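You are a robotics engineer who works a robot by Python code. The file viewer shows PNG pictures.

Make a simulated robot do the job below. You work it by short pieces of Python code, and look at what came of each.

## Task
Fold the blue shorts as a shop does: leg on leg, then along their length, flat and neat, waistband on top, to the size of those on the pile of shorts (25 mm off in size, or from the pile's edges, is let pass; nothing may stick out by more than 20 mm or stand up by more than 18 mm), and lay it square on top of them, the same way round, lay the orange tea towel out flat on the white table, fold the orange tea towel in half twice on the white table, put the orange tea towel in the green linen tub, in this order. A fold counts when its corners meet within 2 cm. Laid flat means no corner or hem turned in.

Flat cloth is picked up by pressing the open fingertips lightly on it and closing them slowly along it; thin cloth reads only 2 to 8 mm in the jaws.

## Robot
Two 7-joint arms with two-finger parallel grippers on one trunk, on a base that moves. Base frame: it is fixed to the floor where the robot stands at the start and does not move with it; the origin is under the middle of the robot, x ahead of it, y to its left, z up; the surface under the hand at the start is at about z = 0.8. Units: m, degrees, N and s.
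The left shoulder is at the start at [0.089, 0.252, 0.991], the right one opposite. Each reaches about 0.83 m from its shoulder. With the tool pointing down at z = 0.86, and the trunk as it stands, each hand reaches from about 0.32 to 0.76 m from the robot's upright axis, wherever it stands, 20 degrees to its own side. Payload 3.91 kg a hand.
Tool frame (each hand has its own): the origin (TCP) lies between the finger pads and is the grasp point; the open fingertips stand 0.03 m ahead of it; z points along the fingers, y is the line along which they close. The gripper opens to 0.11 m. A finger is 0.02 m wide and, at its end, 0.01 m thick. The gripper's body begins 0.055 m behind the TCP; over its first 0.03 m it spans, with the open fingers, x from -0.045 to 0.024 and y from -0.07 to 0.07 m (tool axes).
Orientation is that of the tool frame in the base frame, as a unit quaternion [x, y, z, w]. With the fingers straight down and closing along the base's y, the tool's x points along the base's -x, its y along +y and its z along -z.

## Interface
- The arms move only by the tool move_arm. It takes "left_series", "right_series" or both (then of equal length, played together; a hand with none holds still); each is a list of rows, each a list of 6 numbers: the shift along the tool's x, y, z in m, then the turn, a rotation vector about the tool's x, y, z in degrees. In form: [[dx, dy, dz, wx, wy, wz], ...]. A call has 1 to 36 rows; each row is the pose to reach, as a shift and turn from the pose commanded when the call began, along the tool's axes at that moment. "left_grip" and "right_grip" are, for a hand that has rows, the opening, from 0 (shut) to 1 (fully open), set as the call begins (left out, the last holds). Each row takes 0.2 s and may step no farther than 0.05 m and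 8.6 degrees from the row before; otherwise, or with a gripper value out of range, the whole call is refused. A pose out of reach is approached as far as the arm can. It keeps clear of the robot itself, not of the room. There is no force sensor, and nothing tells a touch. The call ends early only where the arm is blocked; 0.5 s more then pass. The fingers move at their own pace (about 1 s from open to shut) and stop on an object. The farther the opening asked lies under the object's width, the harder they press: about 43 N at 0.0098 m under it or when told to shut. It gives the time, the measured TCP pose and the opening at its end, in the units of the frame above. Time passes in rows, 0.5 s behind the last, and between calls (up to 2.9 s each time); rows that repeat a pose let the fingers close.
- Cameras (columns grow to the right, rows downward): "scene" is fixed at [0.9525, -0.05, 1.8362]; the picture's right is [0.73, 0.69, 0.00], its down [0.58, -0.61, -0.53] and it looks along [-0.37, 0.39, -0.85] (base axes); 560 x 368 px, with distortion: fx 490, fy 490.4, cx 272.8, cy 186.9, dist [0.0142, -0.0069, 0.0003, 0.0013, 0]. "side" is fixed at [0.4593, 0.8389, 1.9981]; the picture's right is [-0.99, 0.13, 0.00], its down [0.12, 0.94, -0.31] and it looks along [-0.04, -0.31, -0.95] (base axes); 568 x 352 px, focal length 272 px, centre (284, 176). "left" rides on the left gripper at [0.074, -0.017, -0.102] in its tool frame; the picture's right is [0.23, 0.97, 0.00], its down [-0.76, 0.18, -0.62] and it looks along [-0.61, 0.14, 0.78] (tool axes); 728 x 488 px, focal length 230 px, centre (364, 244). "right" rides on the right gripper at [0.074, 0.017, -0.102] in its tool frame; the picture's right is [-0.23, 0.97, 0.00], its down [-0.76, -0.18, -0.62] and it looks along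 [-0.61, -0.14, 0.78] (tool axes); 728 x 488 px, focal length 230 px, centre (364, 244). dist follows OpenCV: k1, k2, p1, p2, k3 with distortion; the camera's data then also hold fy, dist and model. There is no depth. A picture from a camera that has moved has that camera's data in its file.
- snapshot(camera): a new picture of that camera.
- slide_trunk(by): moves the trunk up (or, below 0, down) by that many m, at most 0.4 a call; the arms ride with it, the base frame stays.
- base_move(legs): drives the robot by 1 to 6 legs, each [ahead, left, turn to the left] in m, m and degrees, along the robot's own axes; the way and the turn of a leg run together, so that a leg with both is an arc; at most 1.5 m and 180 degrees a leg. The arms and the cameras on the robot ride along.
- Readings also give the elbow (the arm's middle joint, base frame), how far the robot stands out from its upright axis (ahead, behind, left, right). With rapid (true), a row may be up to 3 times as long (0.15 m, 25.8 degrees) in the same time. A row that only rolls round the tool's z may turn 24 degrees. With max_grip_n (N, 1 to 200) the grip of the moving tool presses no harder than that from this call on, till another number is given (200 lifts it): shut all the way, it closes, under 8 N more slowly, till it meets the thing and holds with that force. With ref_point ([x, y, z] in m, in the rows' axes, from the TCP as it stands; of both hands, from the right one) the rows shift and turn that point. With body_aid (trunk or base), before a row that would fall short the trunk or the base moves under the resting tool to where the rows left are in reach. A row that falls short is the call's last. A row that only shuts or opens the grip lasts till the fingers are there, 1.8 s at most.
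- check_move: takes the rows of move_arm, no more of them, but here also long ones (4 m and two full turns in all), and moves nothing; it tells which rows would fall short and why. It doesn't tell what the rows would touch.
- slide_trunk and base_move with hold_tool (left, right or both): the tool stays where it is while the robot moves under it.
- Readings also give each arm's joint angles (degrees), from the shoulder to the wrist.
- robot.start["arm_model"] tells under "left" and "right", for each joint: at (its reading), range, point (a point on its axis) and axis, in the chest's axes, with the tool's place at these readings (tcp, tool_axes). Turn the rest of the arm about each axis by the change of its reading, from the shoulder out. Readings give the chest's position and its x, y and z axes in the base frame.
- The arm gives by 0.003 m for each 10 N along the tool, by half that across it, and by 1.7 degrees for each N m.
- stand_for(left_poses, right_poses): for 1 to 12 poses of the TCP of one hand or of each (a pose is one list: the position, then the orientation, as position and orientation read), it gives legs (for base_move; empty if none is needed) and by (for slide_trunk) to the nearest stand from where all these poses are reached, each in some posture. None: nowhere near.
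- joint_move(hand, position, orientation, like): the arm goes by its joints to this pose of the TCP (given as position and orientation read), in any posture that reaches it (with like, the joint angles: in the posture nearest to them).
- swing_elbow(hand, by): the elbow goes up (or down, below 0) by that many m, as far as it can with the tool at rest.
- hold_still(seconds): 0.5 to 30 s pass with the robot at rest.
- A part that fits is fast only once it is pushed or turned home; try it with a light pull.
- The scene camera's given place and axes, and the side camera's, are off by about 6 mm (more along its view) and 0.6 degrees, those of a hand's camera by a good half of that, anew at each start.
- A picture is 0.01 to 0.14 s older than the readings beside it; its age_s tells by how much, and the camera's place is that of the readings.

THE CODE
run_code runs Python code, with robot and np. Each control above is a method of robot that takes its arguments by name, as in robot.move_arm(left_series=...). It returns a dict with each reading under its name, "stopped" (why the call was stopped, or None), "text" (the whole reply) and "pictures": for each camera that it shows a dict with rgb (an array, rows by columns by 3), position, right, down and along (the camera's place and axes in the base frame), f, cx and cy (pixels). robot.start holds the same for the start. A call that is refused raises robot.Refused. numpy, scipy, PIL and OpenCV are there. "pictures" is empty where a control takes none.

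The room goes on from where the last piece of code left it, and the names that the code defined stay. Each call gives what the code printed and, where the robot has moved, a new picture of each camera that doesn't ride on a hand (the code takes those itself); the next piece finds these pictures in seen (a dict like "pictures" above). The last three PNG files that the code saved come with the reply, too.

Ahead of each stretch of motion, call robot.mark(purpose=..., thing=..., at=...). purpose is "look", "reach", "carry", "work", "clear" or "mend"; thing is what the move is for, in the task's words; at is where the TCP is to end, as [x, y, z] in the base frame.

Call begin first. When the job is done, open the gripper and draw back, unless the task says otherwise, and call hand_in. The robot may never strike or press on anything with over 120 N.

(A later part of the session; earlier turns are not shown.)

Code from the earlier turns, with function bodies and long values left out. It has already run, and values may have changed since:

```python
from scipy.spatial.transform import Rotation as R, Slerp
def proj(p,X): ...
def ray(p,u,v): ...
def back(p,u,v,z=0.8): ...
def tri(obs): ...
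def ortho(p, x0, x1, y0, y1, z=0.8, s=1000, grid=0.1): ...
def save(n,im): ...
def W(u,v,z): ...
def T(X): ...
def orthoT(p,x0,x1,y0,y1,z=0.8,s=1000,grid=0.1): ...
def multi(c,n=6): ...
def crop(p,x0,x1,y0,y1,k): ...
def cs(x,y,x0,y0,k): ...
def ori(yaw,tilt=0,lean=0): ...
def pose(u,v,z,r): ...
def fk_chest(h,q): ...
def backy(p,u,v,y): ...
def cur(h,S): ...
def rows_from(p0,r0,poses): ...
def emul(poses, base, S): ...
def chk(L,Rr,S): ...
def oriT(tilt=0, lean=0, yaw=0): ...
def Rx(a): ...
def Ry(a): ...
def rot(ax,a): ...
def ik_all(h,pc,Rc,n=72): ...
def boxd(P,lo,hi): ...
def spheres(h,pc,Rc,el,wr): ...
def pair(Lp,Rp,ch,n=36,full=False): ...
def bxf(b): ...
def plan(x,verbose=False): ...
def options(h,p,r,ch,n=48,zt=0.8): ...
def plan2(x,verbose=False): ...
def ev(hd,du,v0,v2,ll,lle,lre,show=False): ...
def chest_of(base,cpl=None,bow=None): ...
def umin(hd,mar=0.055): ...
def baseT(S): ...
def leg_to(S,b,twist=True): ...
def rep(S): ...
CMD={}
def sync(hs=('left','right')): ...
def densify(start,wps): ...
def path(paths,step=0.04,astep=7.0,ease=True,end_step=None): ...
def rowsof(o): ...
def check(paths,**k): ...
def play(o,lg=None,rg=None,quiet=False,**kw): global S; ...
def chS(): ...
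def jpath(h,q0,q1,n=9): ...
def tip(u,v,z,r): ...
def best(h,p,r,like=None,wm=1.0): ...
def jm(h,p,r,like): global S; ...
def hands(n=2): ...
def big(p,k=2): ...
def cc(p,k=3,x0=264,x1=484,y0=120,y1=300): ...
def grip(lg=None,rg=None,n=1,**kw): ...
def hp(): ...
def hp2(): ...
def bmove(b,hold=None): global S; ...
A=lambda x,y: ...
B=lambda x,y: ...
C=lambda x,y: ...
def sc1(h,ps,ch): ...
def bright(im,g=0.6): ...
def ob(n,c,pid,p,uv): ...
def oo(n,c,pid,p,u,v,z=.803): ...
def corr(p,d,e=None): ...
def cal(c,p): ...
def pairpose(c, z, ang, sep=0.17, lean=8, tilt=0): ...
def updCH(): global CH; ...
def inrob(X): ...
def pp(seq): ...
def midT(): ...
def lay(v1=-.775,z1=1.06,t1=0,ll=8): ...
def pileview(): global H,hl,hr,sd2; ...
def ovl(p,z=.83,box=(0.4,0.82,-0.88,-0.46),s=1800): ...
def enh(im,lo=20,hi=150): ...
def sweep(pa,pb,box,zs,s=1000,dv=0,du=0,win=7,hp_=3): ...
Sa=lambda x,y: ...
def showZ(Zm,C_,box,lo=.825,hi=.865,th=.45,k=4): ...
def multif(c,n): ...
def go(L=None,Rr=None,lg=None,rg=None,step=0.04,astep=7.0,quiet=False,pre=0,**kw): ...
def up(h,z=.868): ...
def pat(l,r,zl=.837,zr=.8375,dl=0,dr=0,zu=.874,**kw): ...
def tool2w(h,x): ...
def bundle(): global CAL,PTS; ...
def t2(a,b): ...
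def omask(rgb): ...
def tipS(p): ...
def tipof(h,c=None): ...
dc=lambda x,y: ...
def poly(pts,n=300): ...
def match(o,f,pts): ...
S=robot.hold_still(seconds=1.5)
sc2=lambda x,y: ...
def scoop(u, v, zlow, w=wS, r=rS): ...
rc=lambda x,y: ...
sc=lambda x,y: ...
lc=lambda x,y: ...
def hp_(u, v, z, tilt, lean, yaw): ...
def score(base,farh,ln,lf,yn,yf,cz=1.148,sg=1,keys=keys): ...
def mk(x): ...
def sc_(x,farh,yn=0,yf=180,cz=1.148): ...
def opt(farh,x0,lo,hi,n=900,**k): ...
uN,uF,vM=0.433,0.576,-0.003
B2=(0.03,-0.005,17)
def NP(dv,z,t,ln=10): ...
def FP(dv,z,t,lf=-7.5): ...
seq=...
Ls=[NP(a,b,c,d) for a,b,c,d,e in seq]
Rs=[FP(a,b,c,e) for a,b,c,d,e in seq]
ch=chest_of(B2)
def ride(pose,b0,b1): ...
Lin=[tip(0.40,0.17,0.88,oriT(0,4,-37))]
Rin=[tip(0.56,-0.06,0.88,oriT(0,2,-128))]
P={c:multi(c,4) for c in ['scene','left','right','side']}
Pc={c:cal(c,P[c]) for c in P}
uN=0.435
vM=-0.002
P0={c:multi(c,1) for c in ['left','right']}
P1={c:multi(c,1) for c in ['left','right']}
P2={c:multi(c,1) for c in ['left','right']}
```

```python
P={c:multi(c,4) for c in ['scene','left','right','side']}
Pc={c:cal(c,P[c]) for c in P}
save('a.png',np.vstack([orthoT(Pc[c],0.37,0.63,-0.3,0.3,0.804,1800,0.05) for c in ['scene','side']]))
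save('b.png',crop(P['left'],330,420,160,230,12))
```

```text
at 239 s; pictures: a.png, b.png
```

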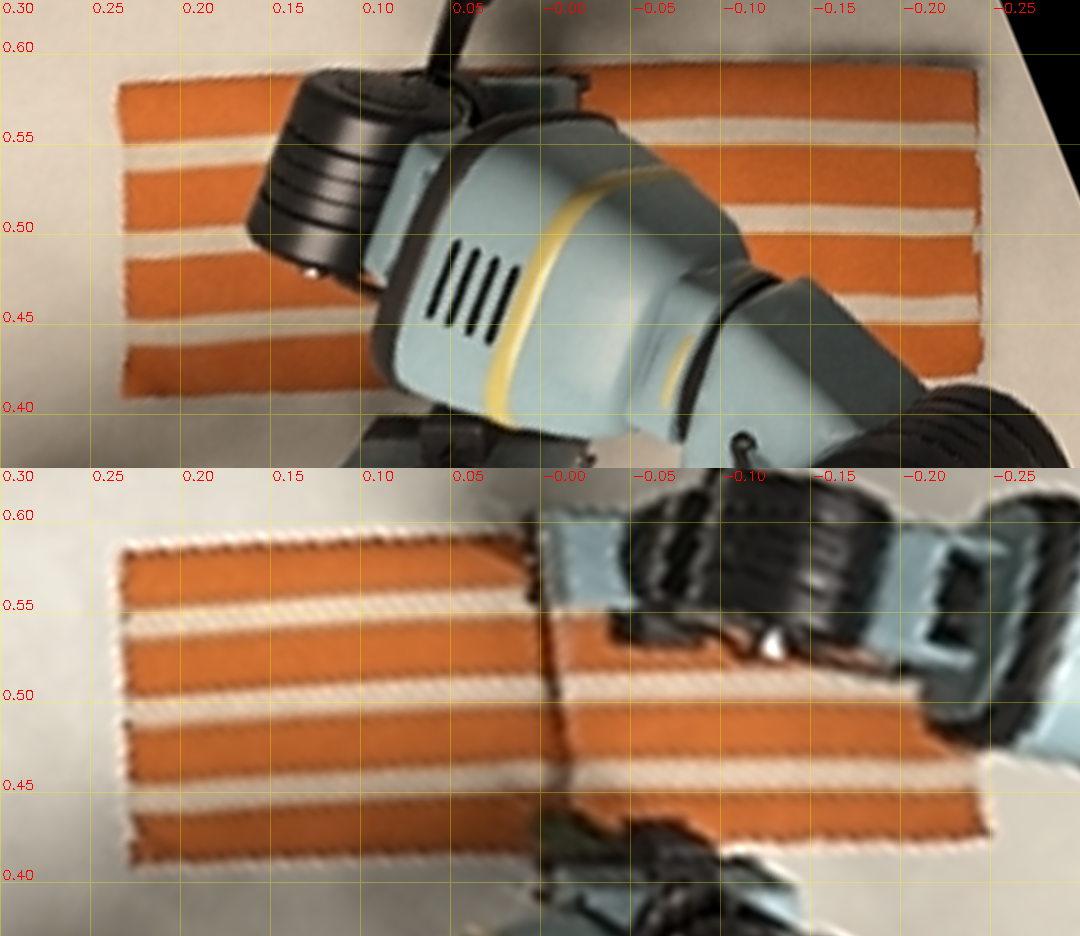

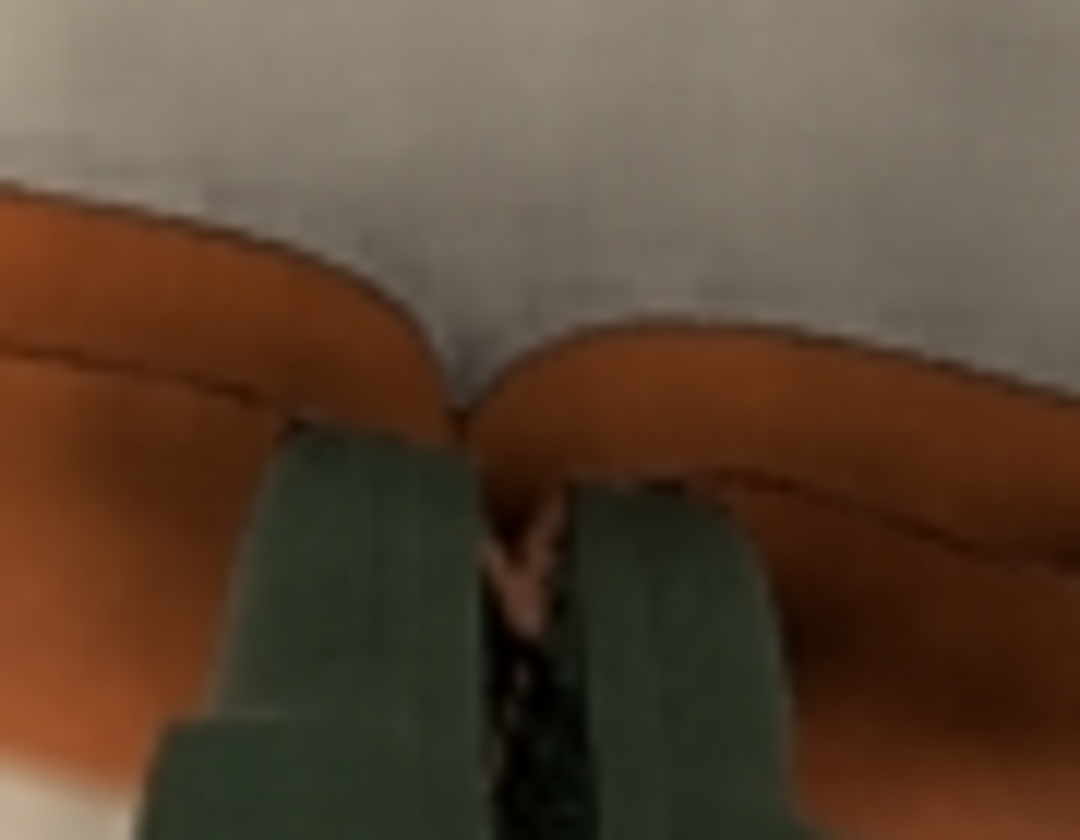

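```python
robot.mark(purpose='work',thing='orange tea towel',at=list(FP(0.105,0.82,36,-3)[0]))
seq=[(-0.005,0.83,1,10,-7.5),(-0.025,0.885,7,10,-7),(-0.08,0.97,20,9,-5),(-0.145,1.05,33,9,-3)]
go([NP(a,b,c,d) for a,b,c,d,e in seq],[FP(a,b,c,e) for a,b,c,d,e in seq],step=0.025)
P={c:multi(c,1) for c in ['scene','left','right','side']}
Pc={c:cal(c,P[c]) for c in P}
save('a.png',np.vstack([P['left']['rgb'],P['right']['rgb']]))
save('b.png',np.hstack([crop(P['scene'],40,280,130,368,4),crop(P['side'],190,326,20,156,7)]))
```

```text
t 241.8 stopped None base [ 0.029 -0.006 17.2  ]
left [ 0.4304 -0.1302  1.0745] z-ax [ 0.16 -0.54 -0.83] y-ax [-0.    0.84 -0.54] w 0.0031 q [111.6, -12.9, -69.7, 91.7, 78.7, -78.1, 87.8] el [0.35 0.26 1.12]
right [ 0.5775 -0.1311  1.0758] z-ax [-0.06 -0.54 -0.84] y-ax [-0.   -0.84  0.54] w 0.0043 q [149.5, 33.3, -120.3, 95.3, -72.2, 109.9, 69.3] el [ 0.45 -0.3   1.29]
left joints allow a turn about the tool's z of: [260.0, -80.0] | right joints allow a turn about the tool's z of: [110.0, -240.0] chest 1.1482
err mm {'left': array([ 0.1,  0.6, -0.4]), 'right': array([-0. , -0.4,  0.7])} 13 rows
at 242 s; pictures: scene, side, a.png, b.png
```

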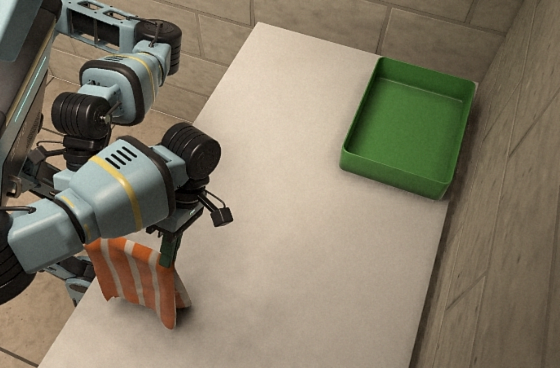

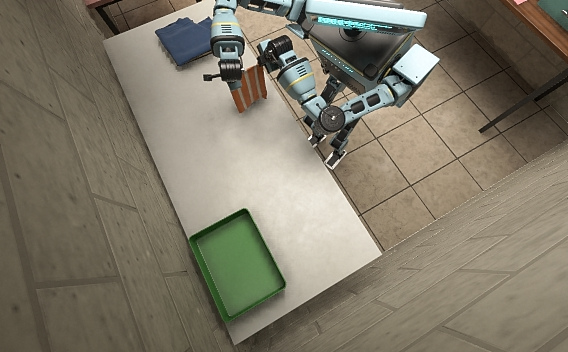

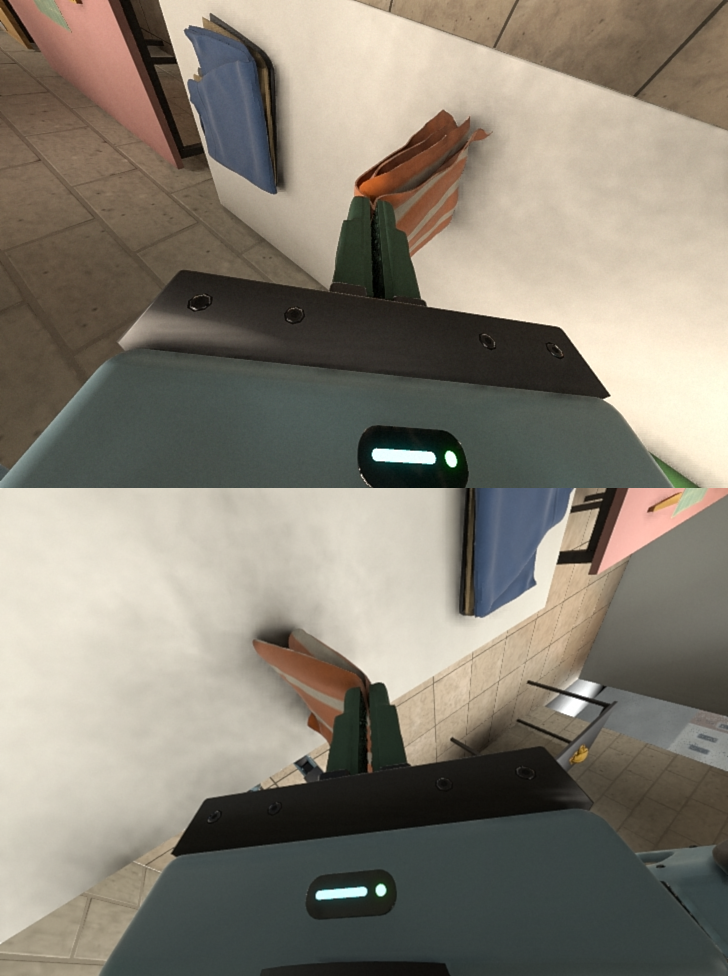

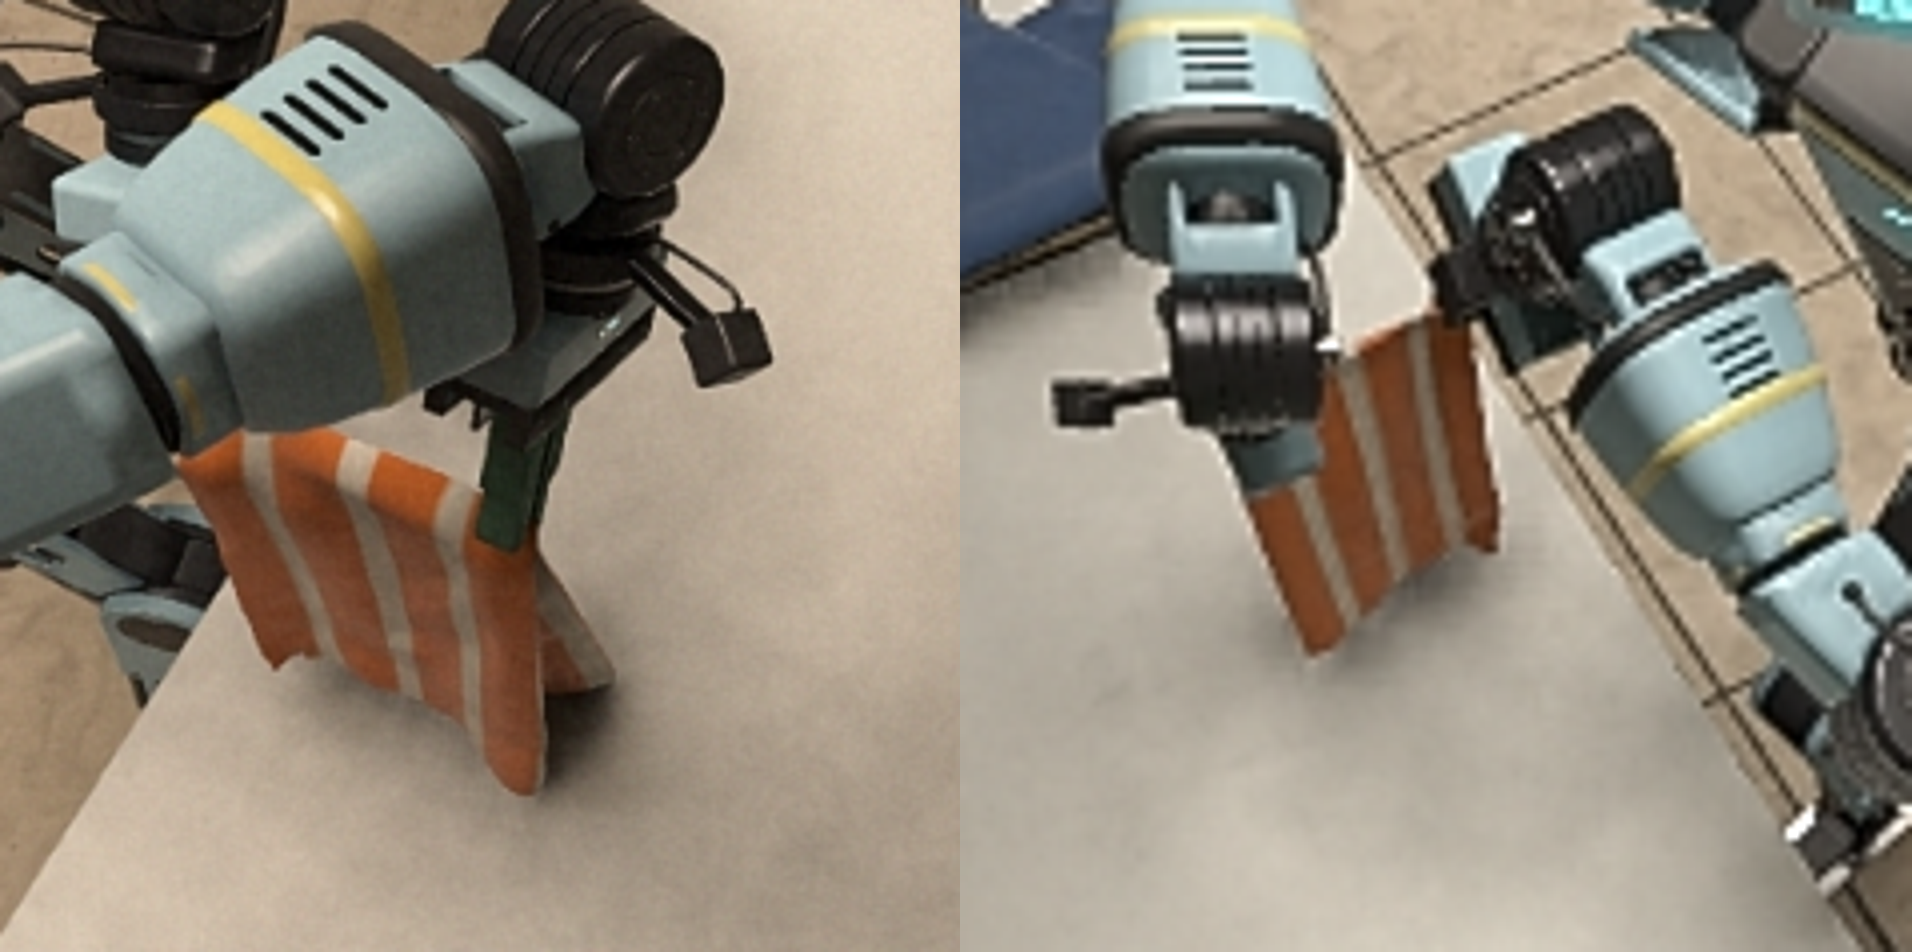

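```python
P={c:multi(c,4) for c in ['scene','left','right','side']}
Pc={c:cal(c,P[c]) for c in P}
save('a.png',np.hstack([crop(P['left'],345,505,95,265,6),crop(P['right'],235,395,110,280,6)]))
save('b.png',np.hstack([crop(P['scene'],75,205,220,345,7),crop(P['side'],220,283,55,118,14)[:875]]))
```

```text
at 245 s; pictures: a.png, b.png
```

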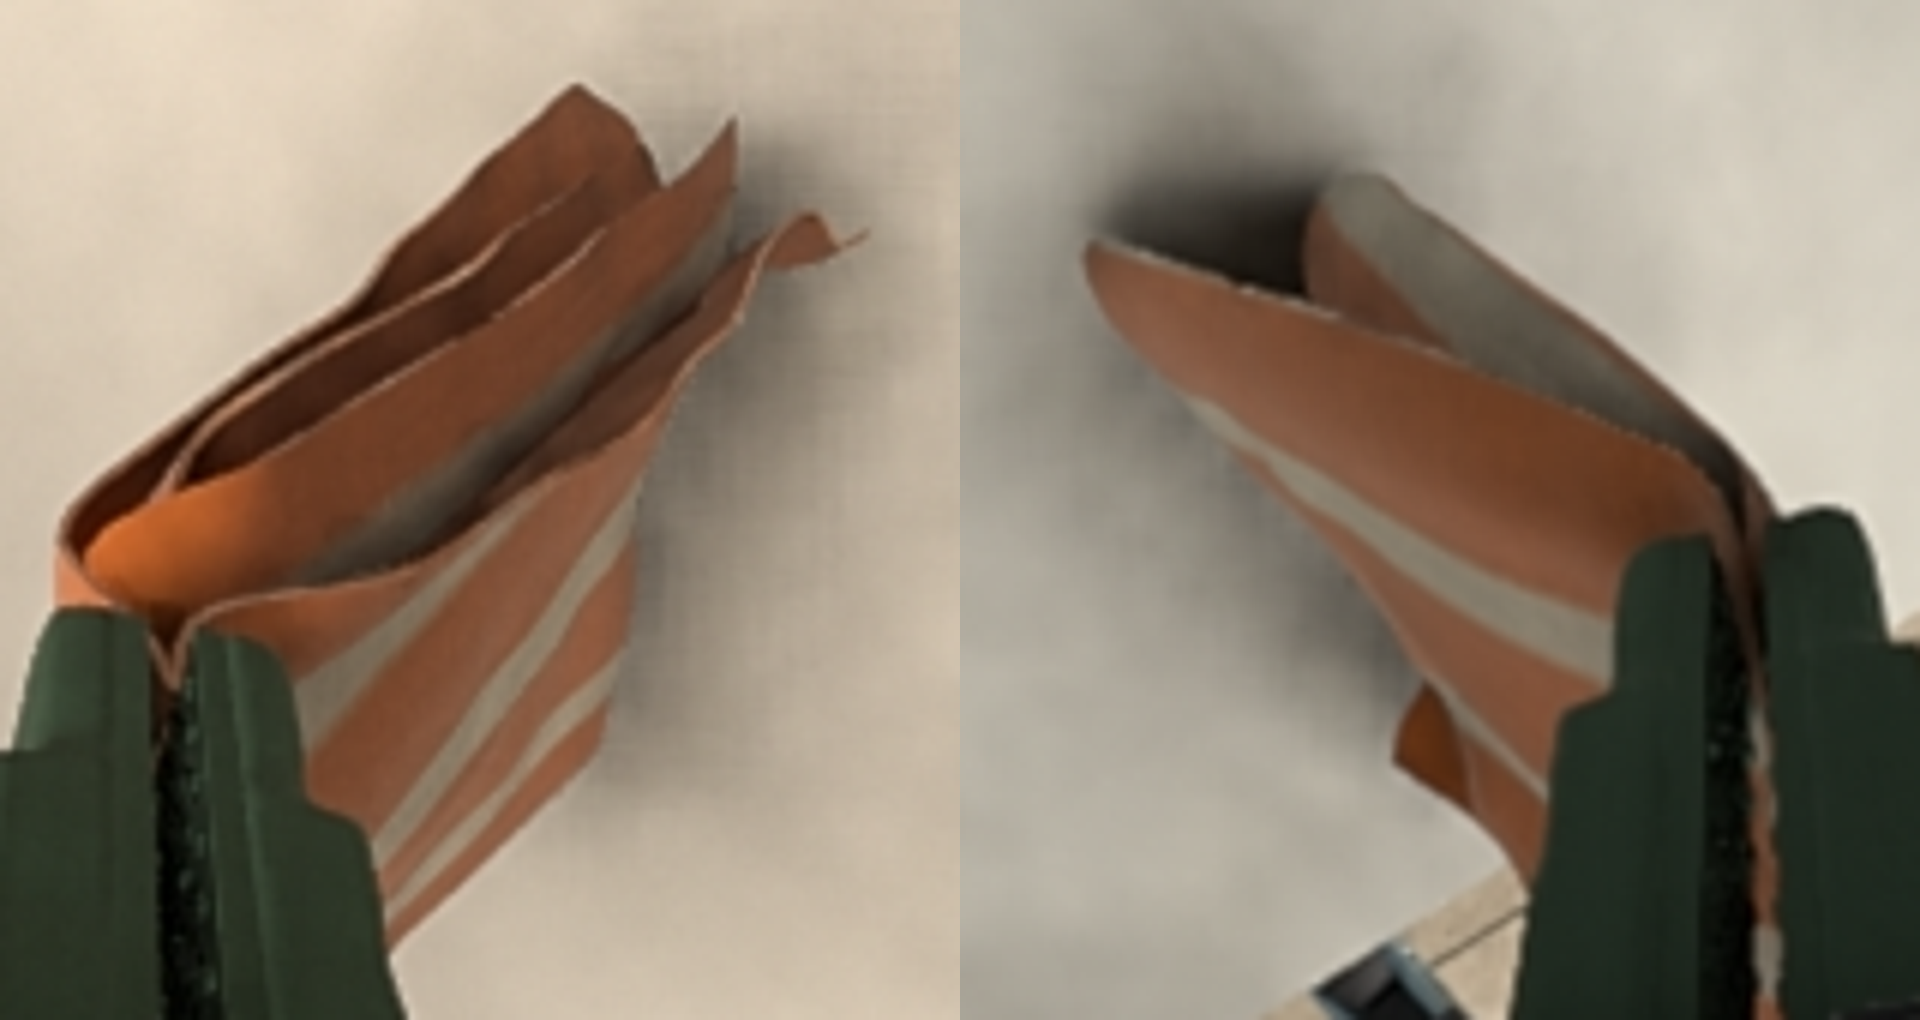

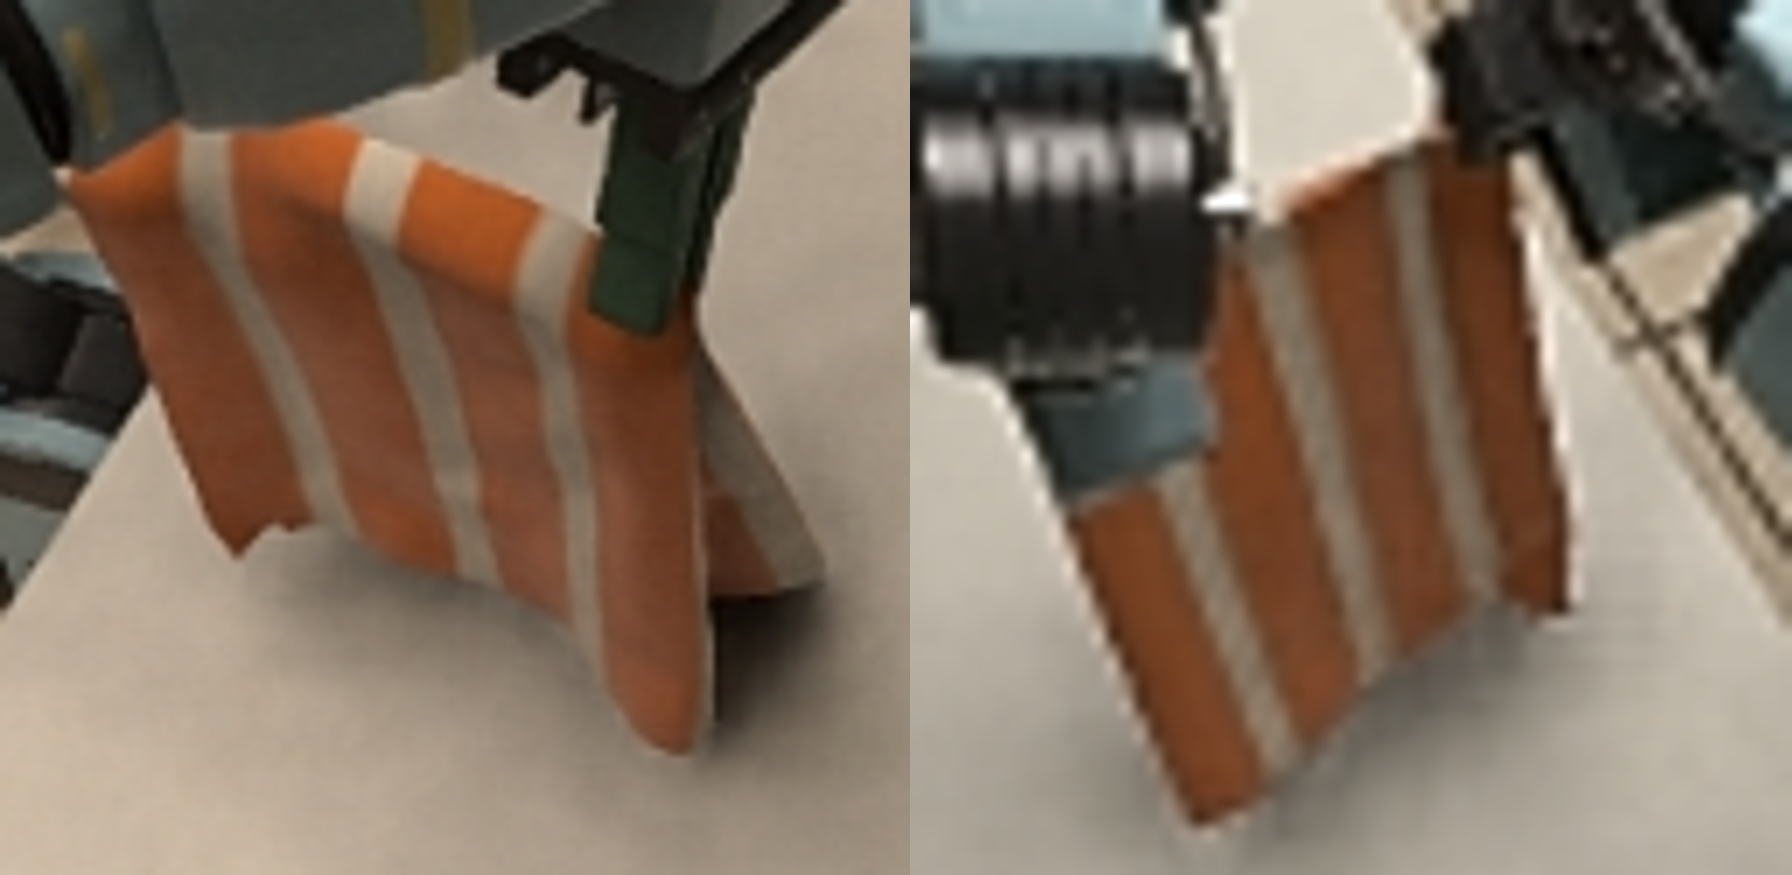

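```python
lc=lambda x,y:(Pc['left'],*cs(x,y,345,95,6)); rc=lambda x,y:(Pc['right'],*cs(x-960,y,235,110,6)); sc=lambda x,y:(Pc['scene'],*cs(x,y,75,220,7)); dc=lambda x,y:(Pc['side'],*cs(x-910,y,220,55,14))
for n,o in [('C',[lc(577,85),sc(237,560)]),('A',[lc(868,232),rc(1393,762),dc(1565,612)]),('farL',[rc(1090,240),sc(825,580),dc(1200,828)]),('farR',[rc(1350,175),sc(700,750)]),('farL2',[lc(392,950),rc(1090,240)])]:
    X,e=tri(o); print(n,T(X).round(3),e)
print(tipof('left'),tipof('right'))
for a in [(737,118),(590,180),(605,228),(810,213),(770,265)]:
    print(a,[T(back(Pc['left'],*lc(*a)[1:],z)).round(3) for z in [0.805,0.82,0.835]])
```

```text
C [ 0.422 -0.194  0.824] [array([-0.6, -1.2]), array([ 0.7, -0.4])]
A [ 0.427 -0.129  0.817] [array([-2.9, -0.2]), array([-0.9,  0.8]), array([0.2, 0.2])]
farL [ 0.581 -0.128  0.797] [array([-0.3,  0.8]), array([-0.6,  0.1]), array([-0.3,  0.1])]
farR [ 0.573 -0.19   0.805] [array([0.2, 0.4]), array([0.2, 0.1])]
farL2 [ 0.601 -0.124  0.886] [array([2.4, 1.4]), array([ 3.8, -1.5])]
[ 0.435 -0.147  1.05 ] [ 0.576 -0.147  1.05 ]
(737, 118) [array([ 0.42 , -0.163,  0.805]), array([ 0.417, -0.16 ,  0.82 ]), array([ 0.414, -0.158,  0.835])]
(590, 180) [array([ 0.442, -0.186,  0.805]), array([ 0.438, -0.183,  0.82 ]), array([ 0.434, -0.179,  0.835])]
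(605, 228) [array([ 0.45 , -0.178,  0.805]), array([ 0.445, -0.175,  0.82 ]), array([ 0.441, -0.172,  0.835])]
(810, 213) [array([ 0.43 , -0.14 ,  0.805]), array([ 0.426, -0.138,  0.82 ]), array([ 0.423, -0.136,  0.835])]
(770, 265) [array([ 0.442, -0.141,  0.805]), array([ 0.438, -0.14 ,  0.82 ]), array([ 0.434, -0.138,  0.835])]
at 245 s; pictures: none, as the robot has not moved
```

```python
seq=[(-0.115,1.055,33,9,-3),(-0.075,1.04,33,9,-3),(-0.025,0.995,33,9,-3),(0.035,0.93,33,9,-3),(0.085,0.865,32,9,-3),(0.110,0.826,31,9,-3)]
Ls=[NP(a,b,c,d) for a,b,c,d,e in seq]; Rs=[FP(a,b,c,e) for a,b,c,d,e in seq]
print([round(float(pair(a,b,chS())),3) for a,b in zip(Ls,Rs)])
go(Ls,Rs,step=0.03)
P={c:multi(c,2) for c in ['scene','left','right','side']}
Pc={c:cal(c,P[c]) for c in P}
save('a.png',np.vstack([P['left']['rgb'],P['right']['rgb']]))
save('b.png',np.vstack([orthoT(Pc[c],0.37,0.63,-0.25,0.25,0.806,2000,0.05) for c in ['scene','side']]))
```

```text
[0.042, 0.04, 0.055, 0.052, 0.05, 0.037]
t 247.7 stopped None base [ 0.029 -0.006 17.2  ]
left [0.4307 0.1236 0.8508] z-ax [ 0.16 -0.51 -0.85] y-ax [-0.    0.86 -0.51] w 0.0031 q [86.1, 30.4, -77.3, 112.3, 71.5, -65.0, 61.8] el [0.23 0.47 0.99]
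right [0.578  0.1229 0.852 ] z-ax [-0.05 -0.52 -0.86] y-ax [ 0.   -0.86  0.52] w 0.0043 q [115.1, -14.0, -124.5, 37.7, -73.2, 98.1, 66.0] el [ 0.44 -0.03  1.11]
left joints allow a turn about the tool's z of: [240.0, -150.0] | right joints allow a turn about the tool's z of: [100.0, -230.0] chest 1.148
err mm {'left': array([ 0.3,  0.3, -0.6]), 'right': array([ 0.4, -0.5,  0.3])} 13 rows
at 248 s; pictures: scene, side, a.png, b.png
```

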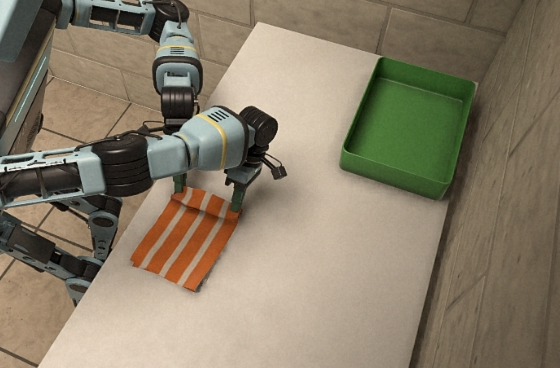

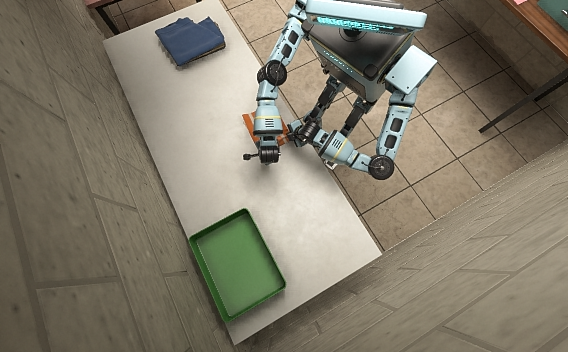

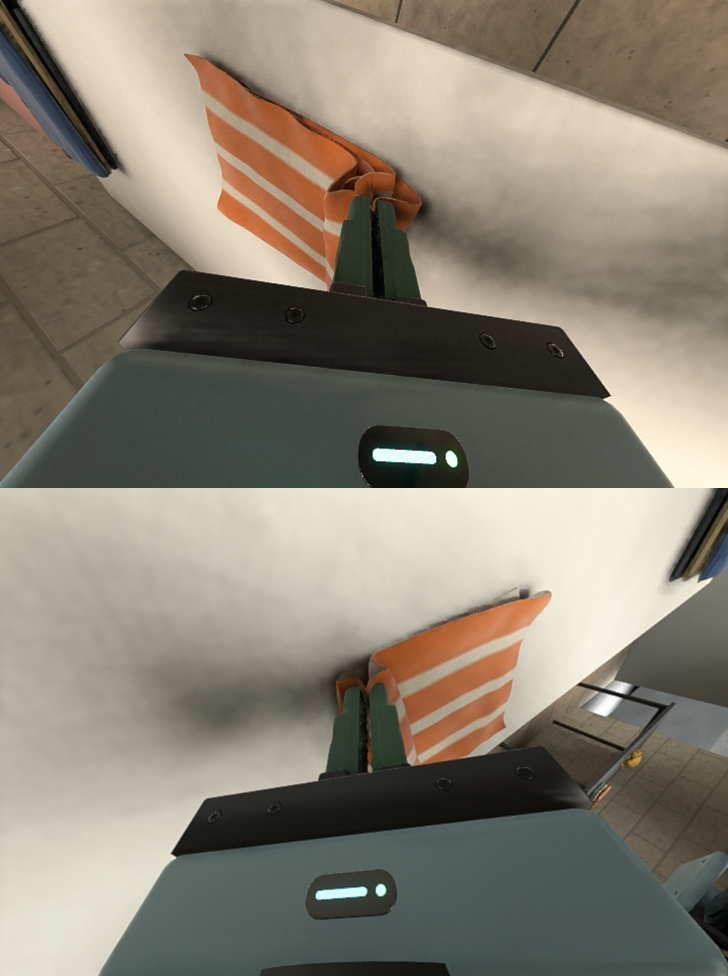

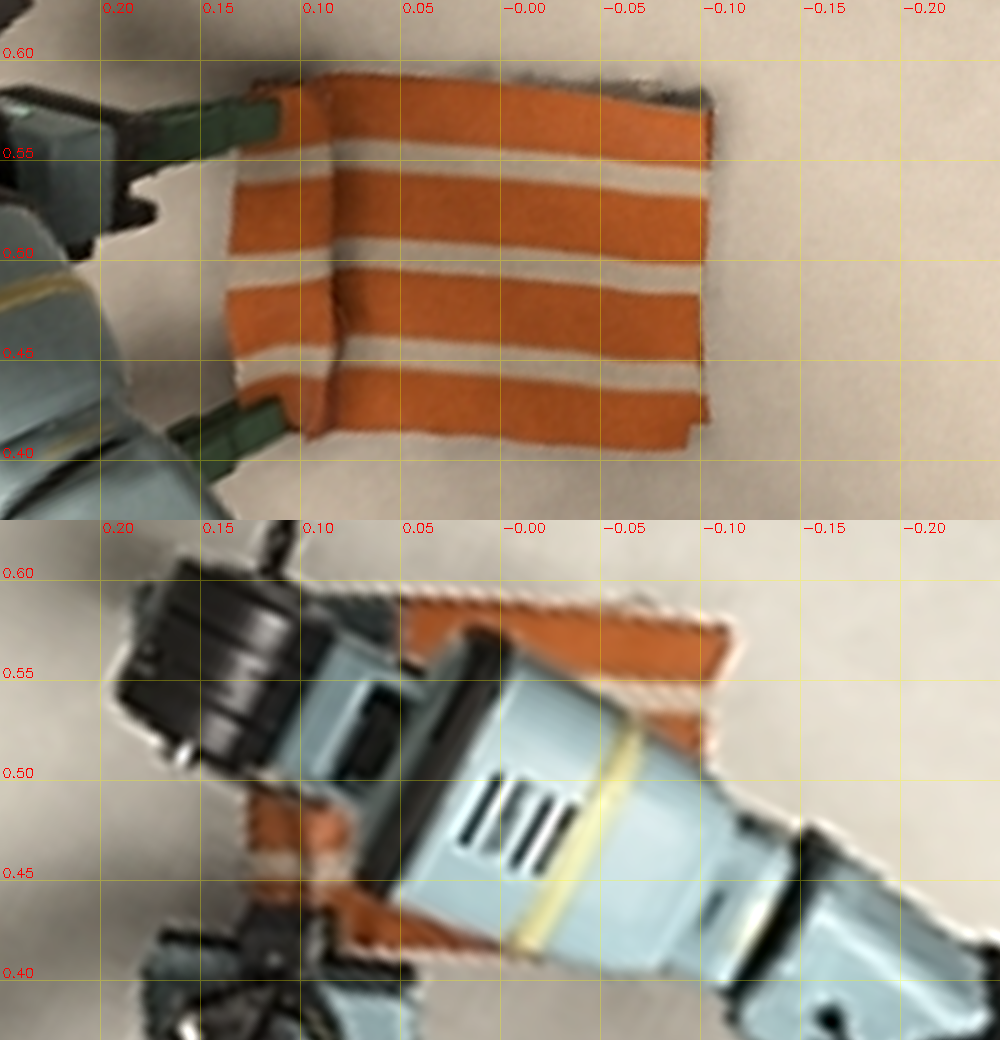

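```python
P={c:multi(c,8) for c in ['scene','left','right','side']}
Pc={c:cal(c,P[c]) for c in P}
save('a.png',crop(P['left'],170,440,35,300,5))
save('b.png',crop(P['right'],320,570,80,290,5))
save('c.png',crop(P['scene'],120,250,175,305,9))
```

```text
at 248 s; pictures: a.png, b.png, c.png
```

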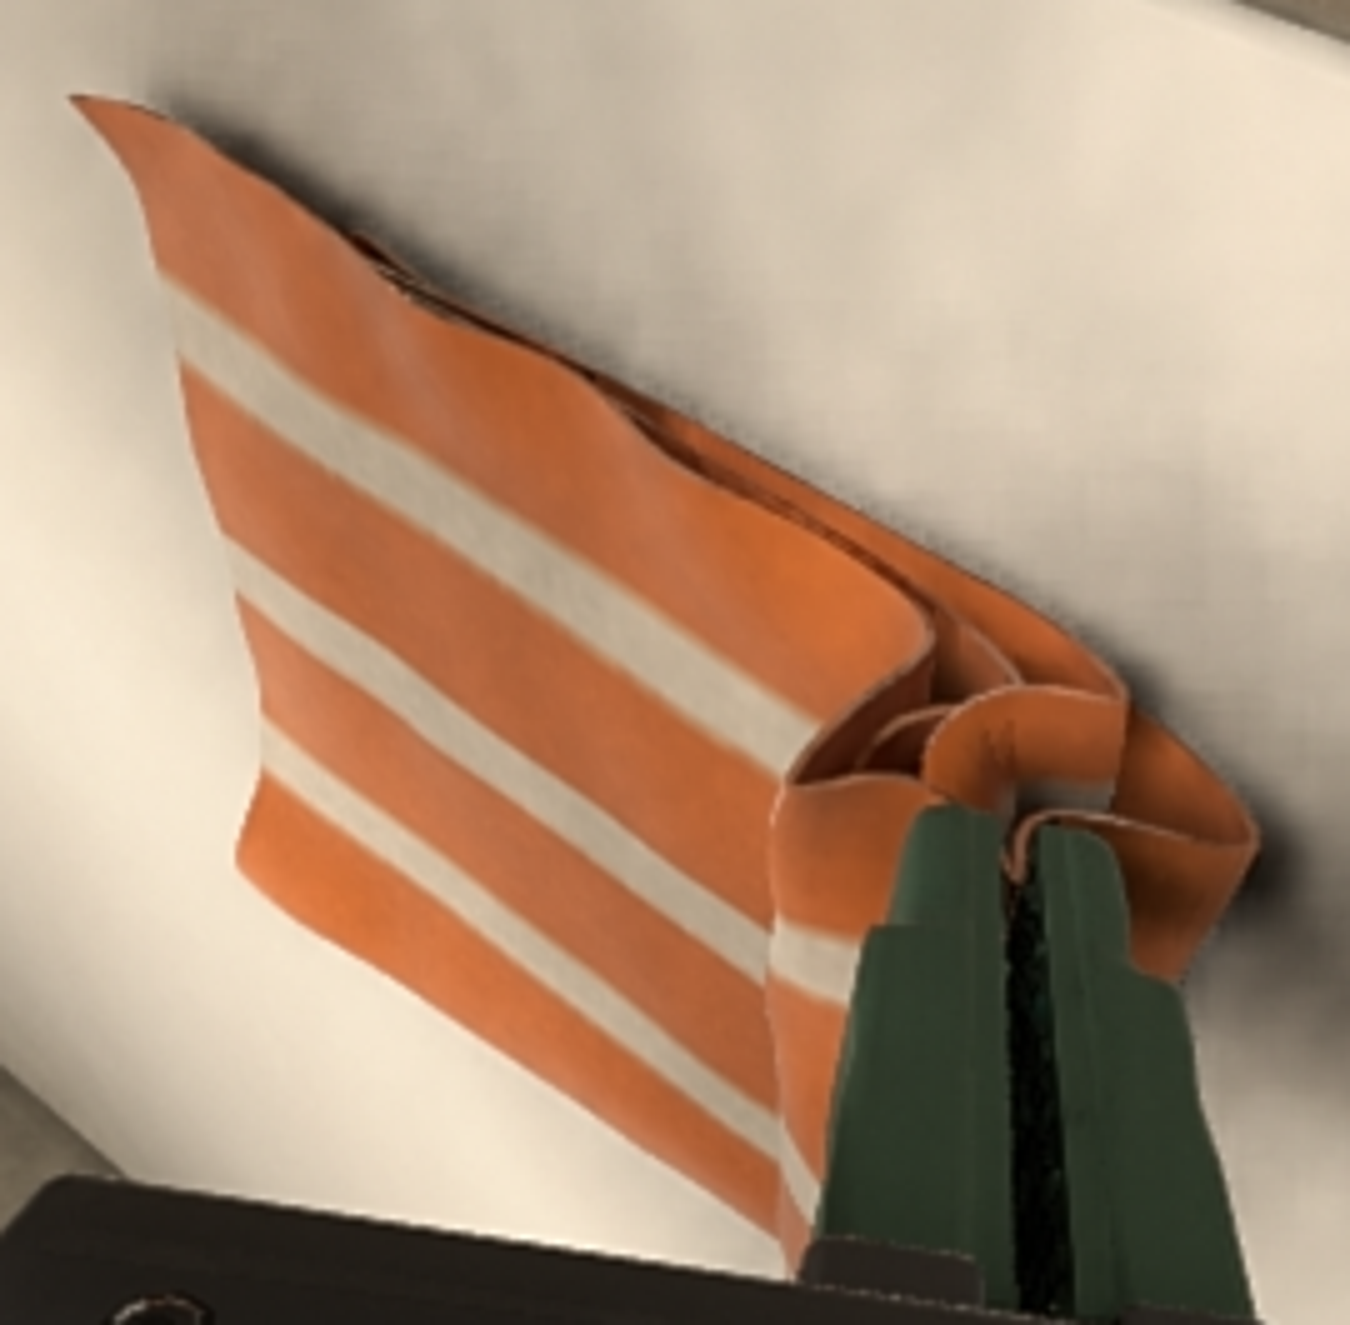

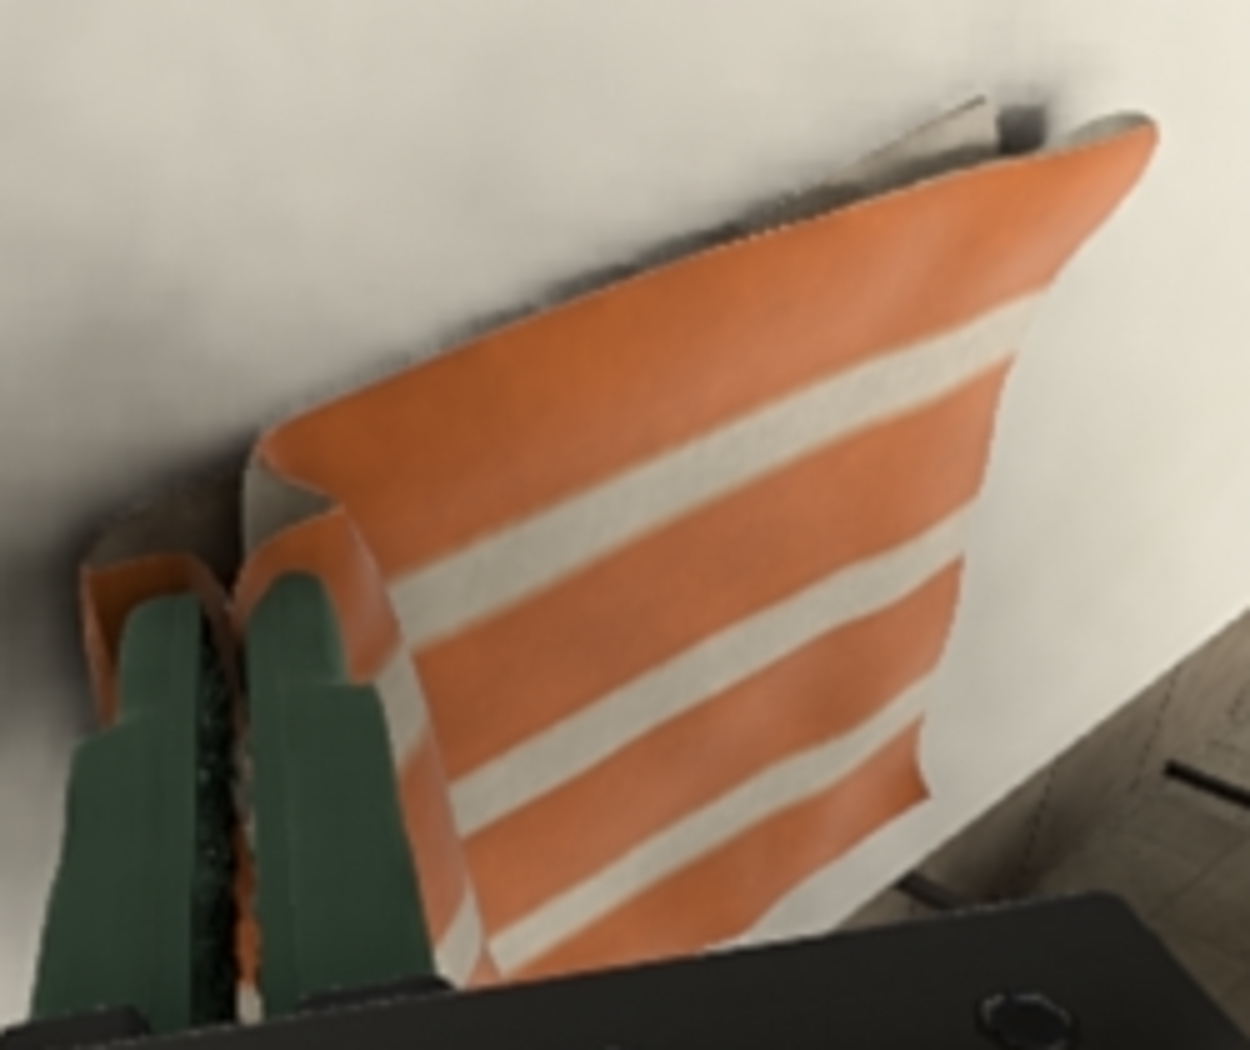

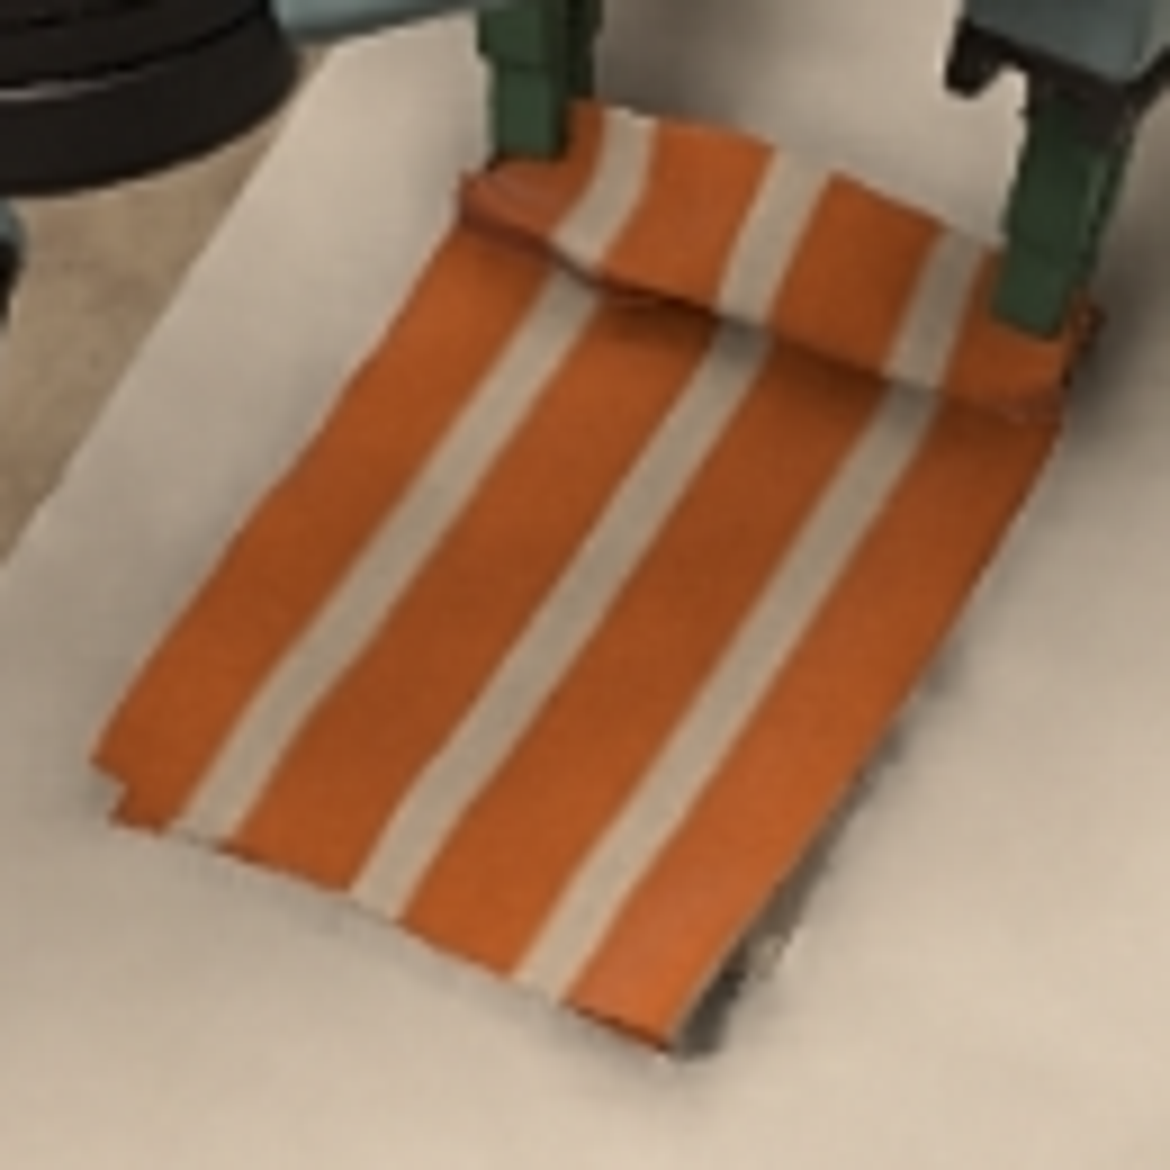

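```python
b=baseT(S)
robot.mark(purpose='work',thing='orange tea towel',at=list(CMD['right'][0]+W(0,0.085,0)))
bmove((b[0],b[1]+0.085,b[2]))
P={c:multi(c,3) for c in ['scene','left','right','side']}
Pc={c:cal(c,P[c]) for c in P}
save('a.png',crop(P['left'],150,440,25,300,4))
save('b.png',crop(P['right'],320,590,70,290,4))
save('c.png',orthoT(Pc['scene'],0.37,0.63,-0.15,0.35,0.806,2000,0.05))
```

```text
t 249.4 stopped None base [ 0.03   0.085 17.1  ]
left [0.4297 0.2093 0.851 ] z-ax [ 0.16 -0.51 -0.85] y-ax [-0.    0.86 -0.51] w 0.0031 q [86.1, 30.3, -77.3, 112.4, 71.5, -65.1, 62.0] el [0.23 0.56 0.99]
right [0.5771 0.2092 0.8518] z-ax [-0.05 -0.51 -0.86] y-ax [ 0.   -0.86  0.52] w 0.0043 q [115.0, -14.1, -124.5, 37.6, -73.2, 98.1, 66.0] el [0.44 0.06 1.11]
 chest 1.1477
at 249 s; pictures: scene, side, a.png, b.png, c.png
```

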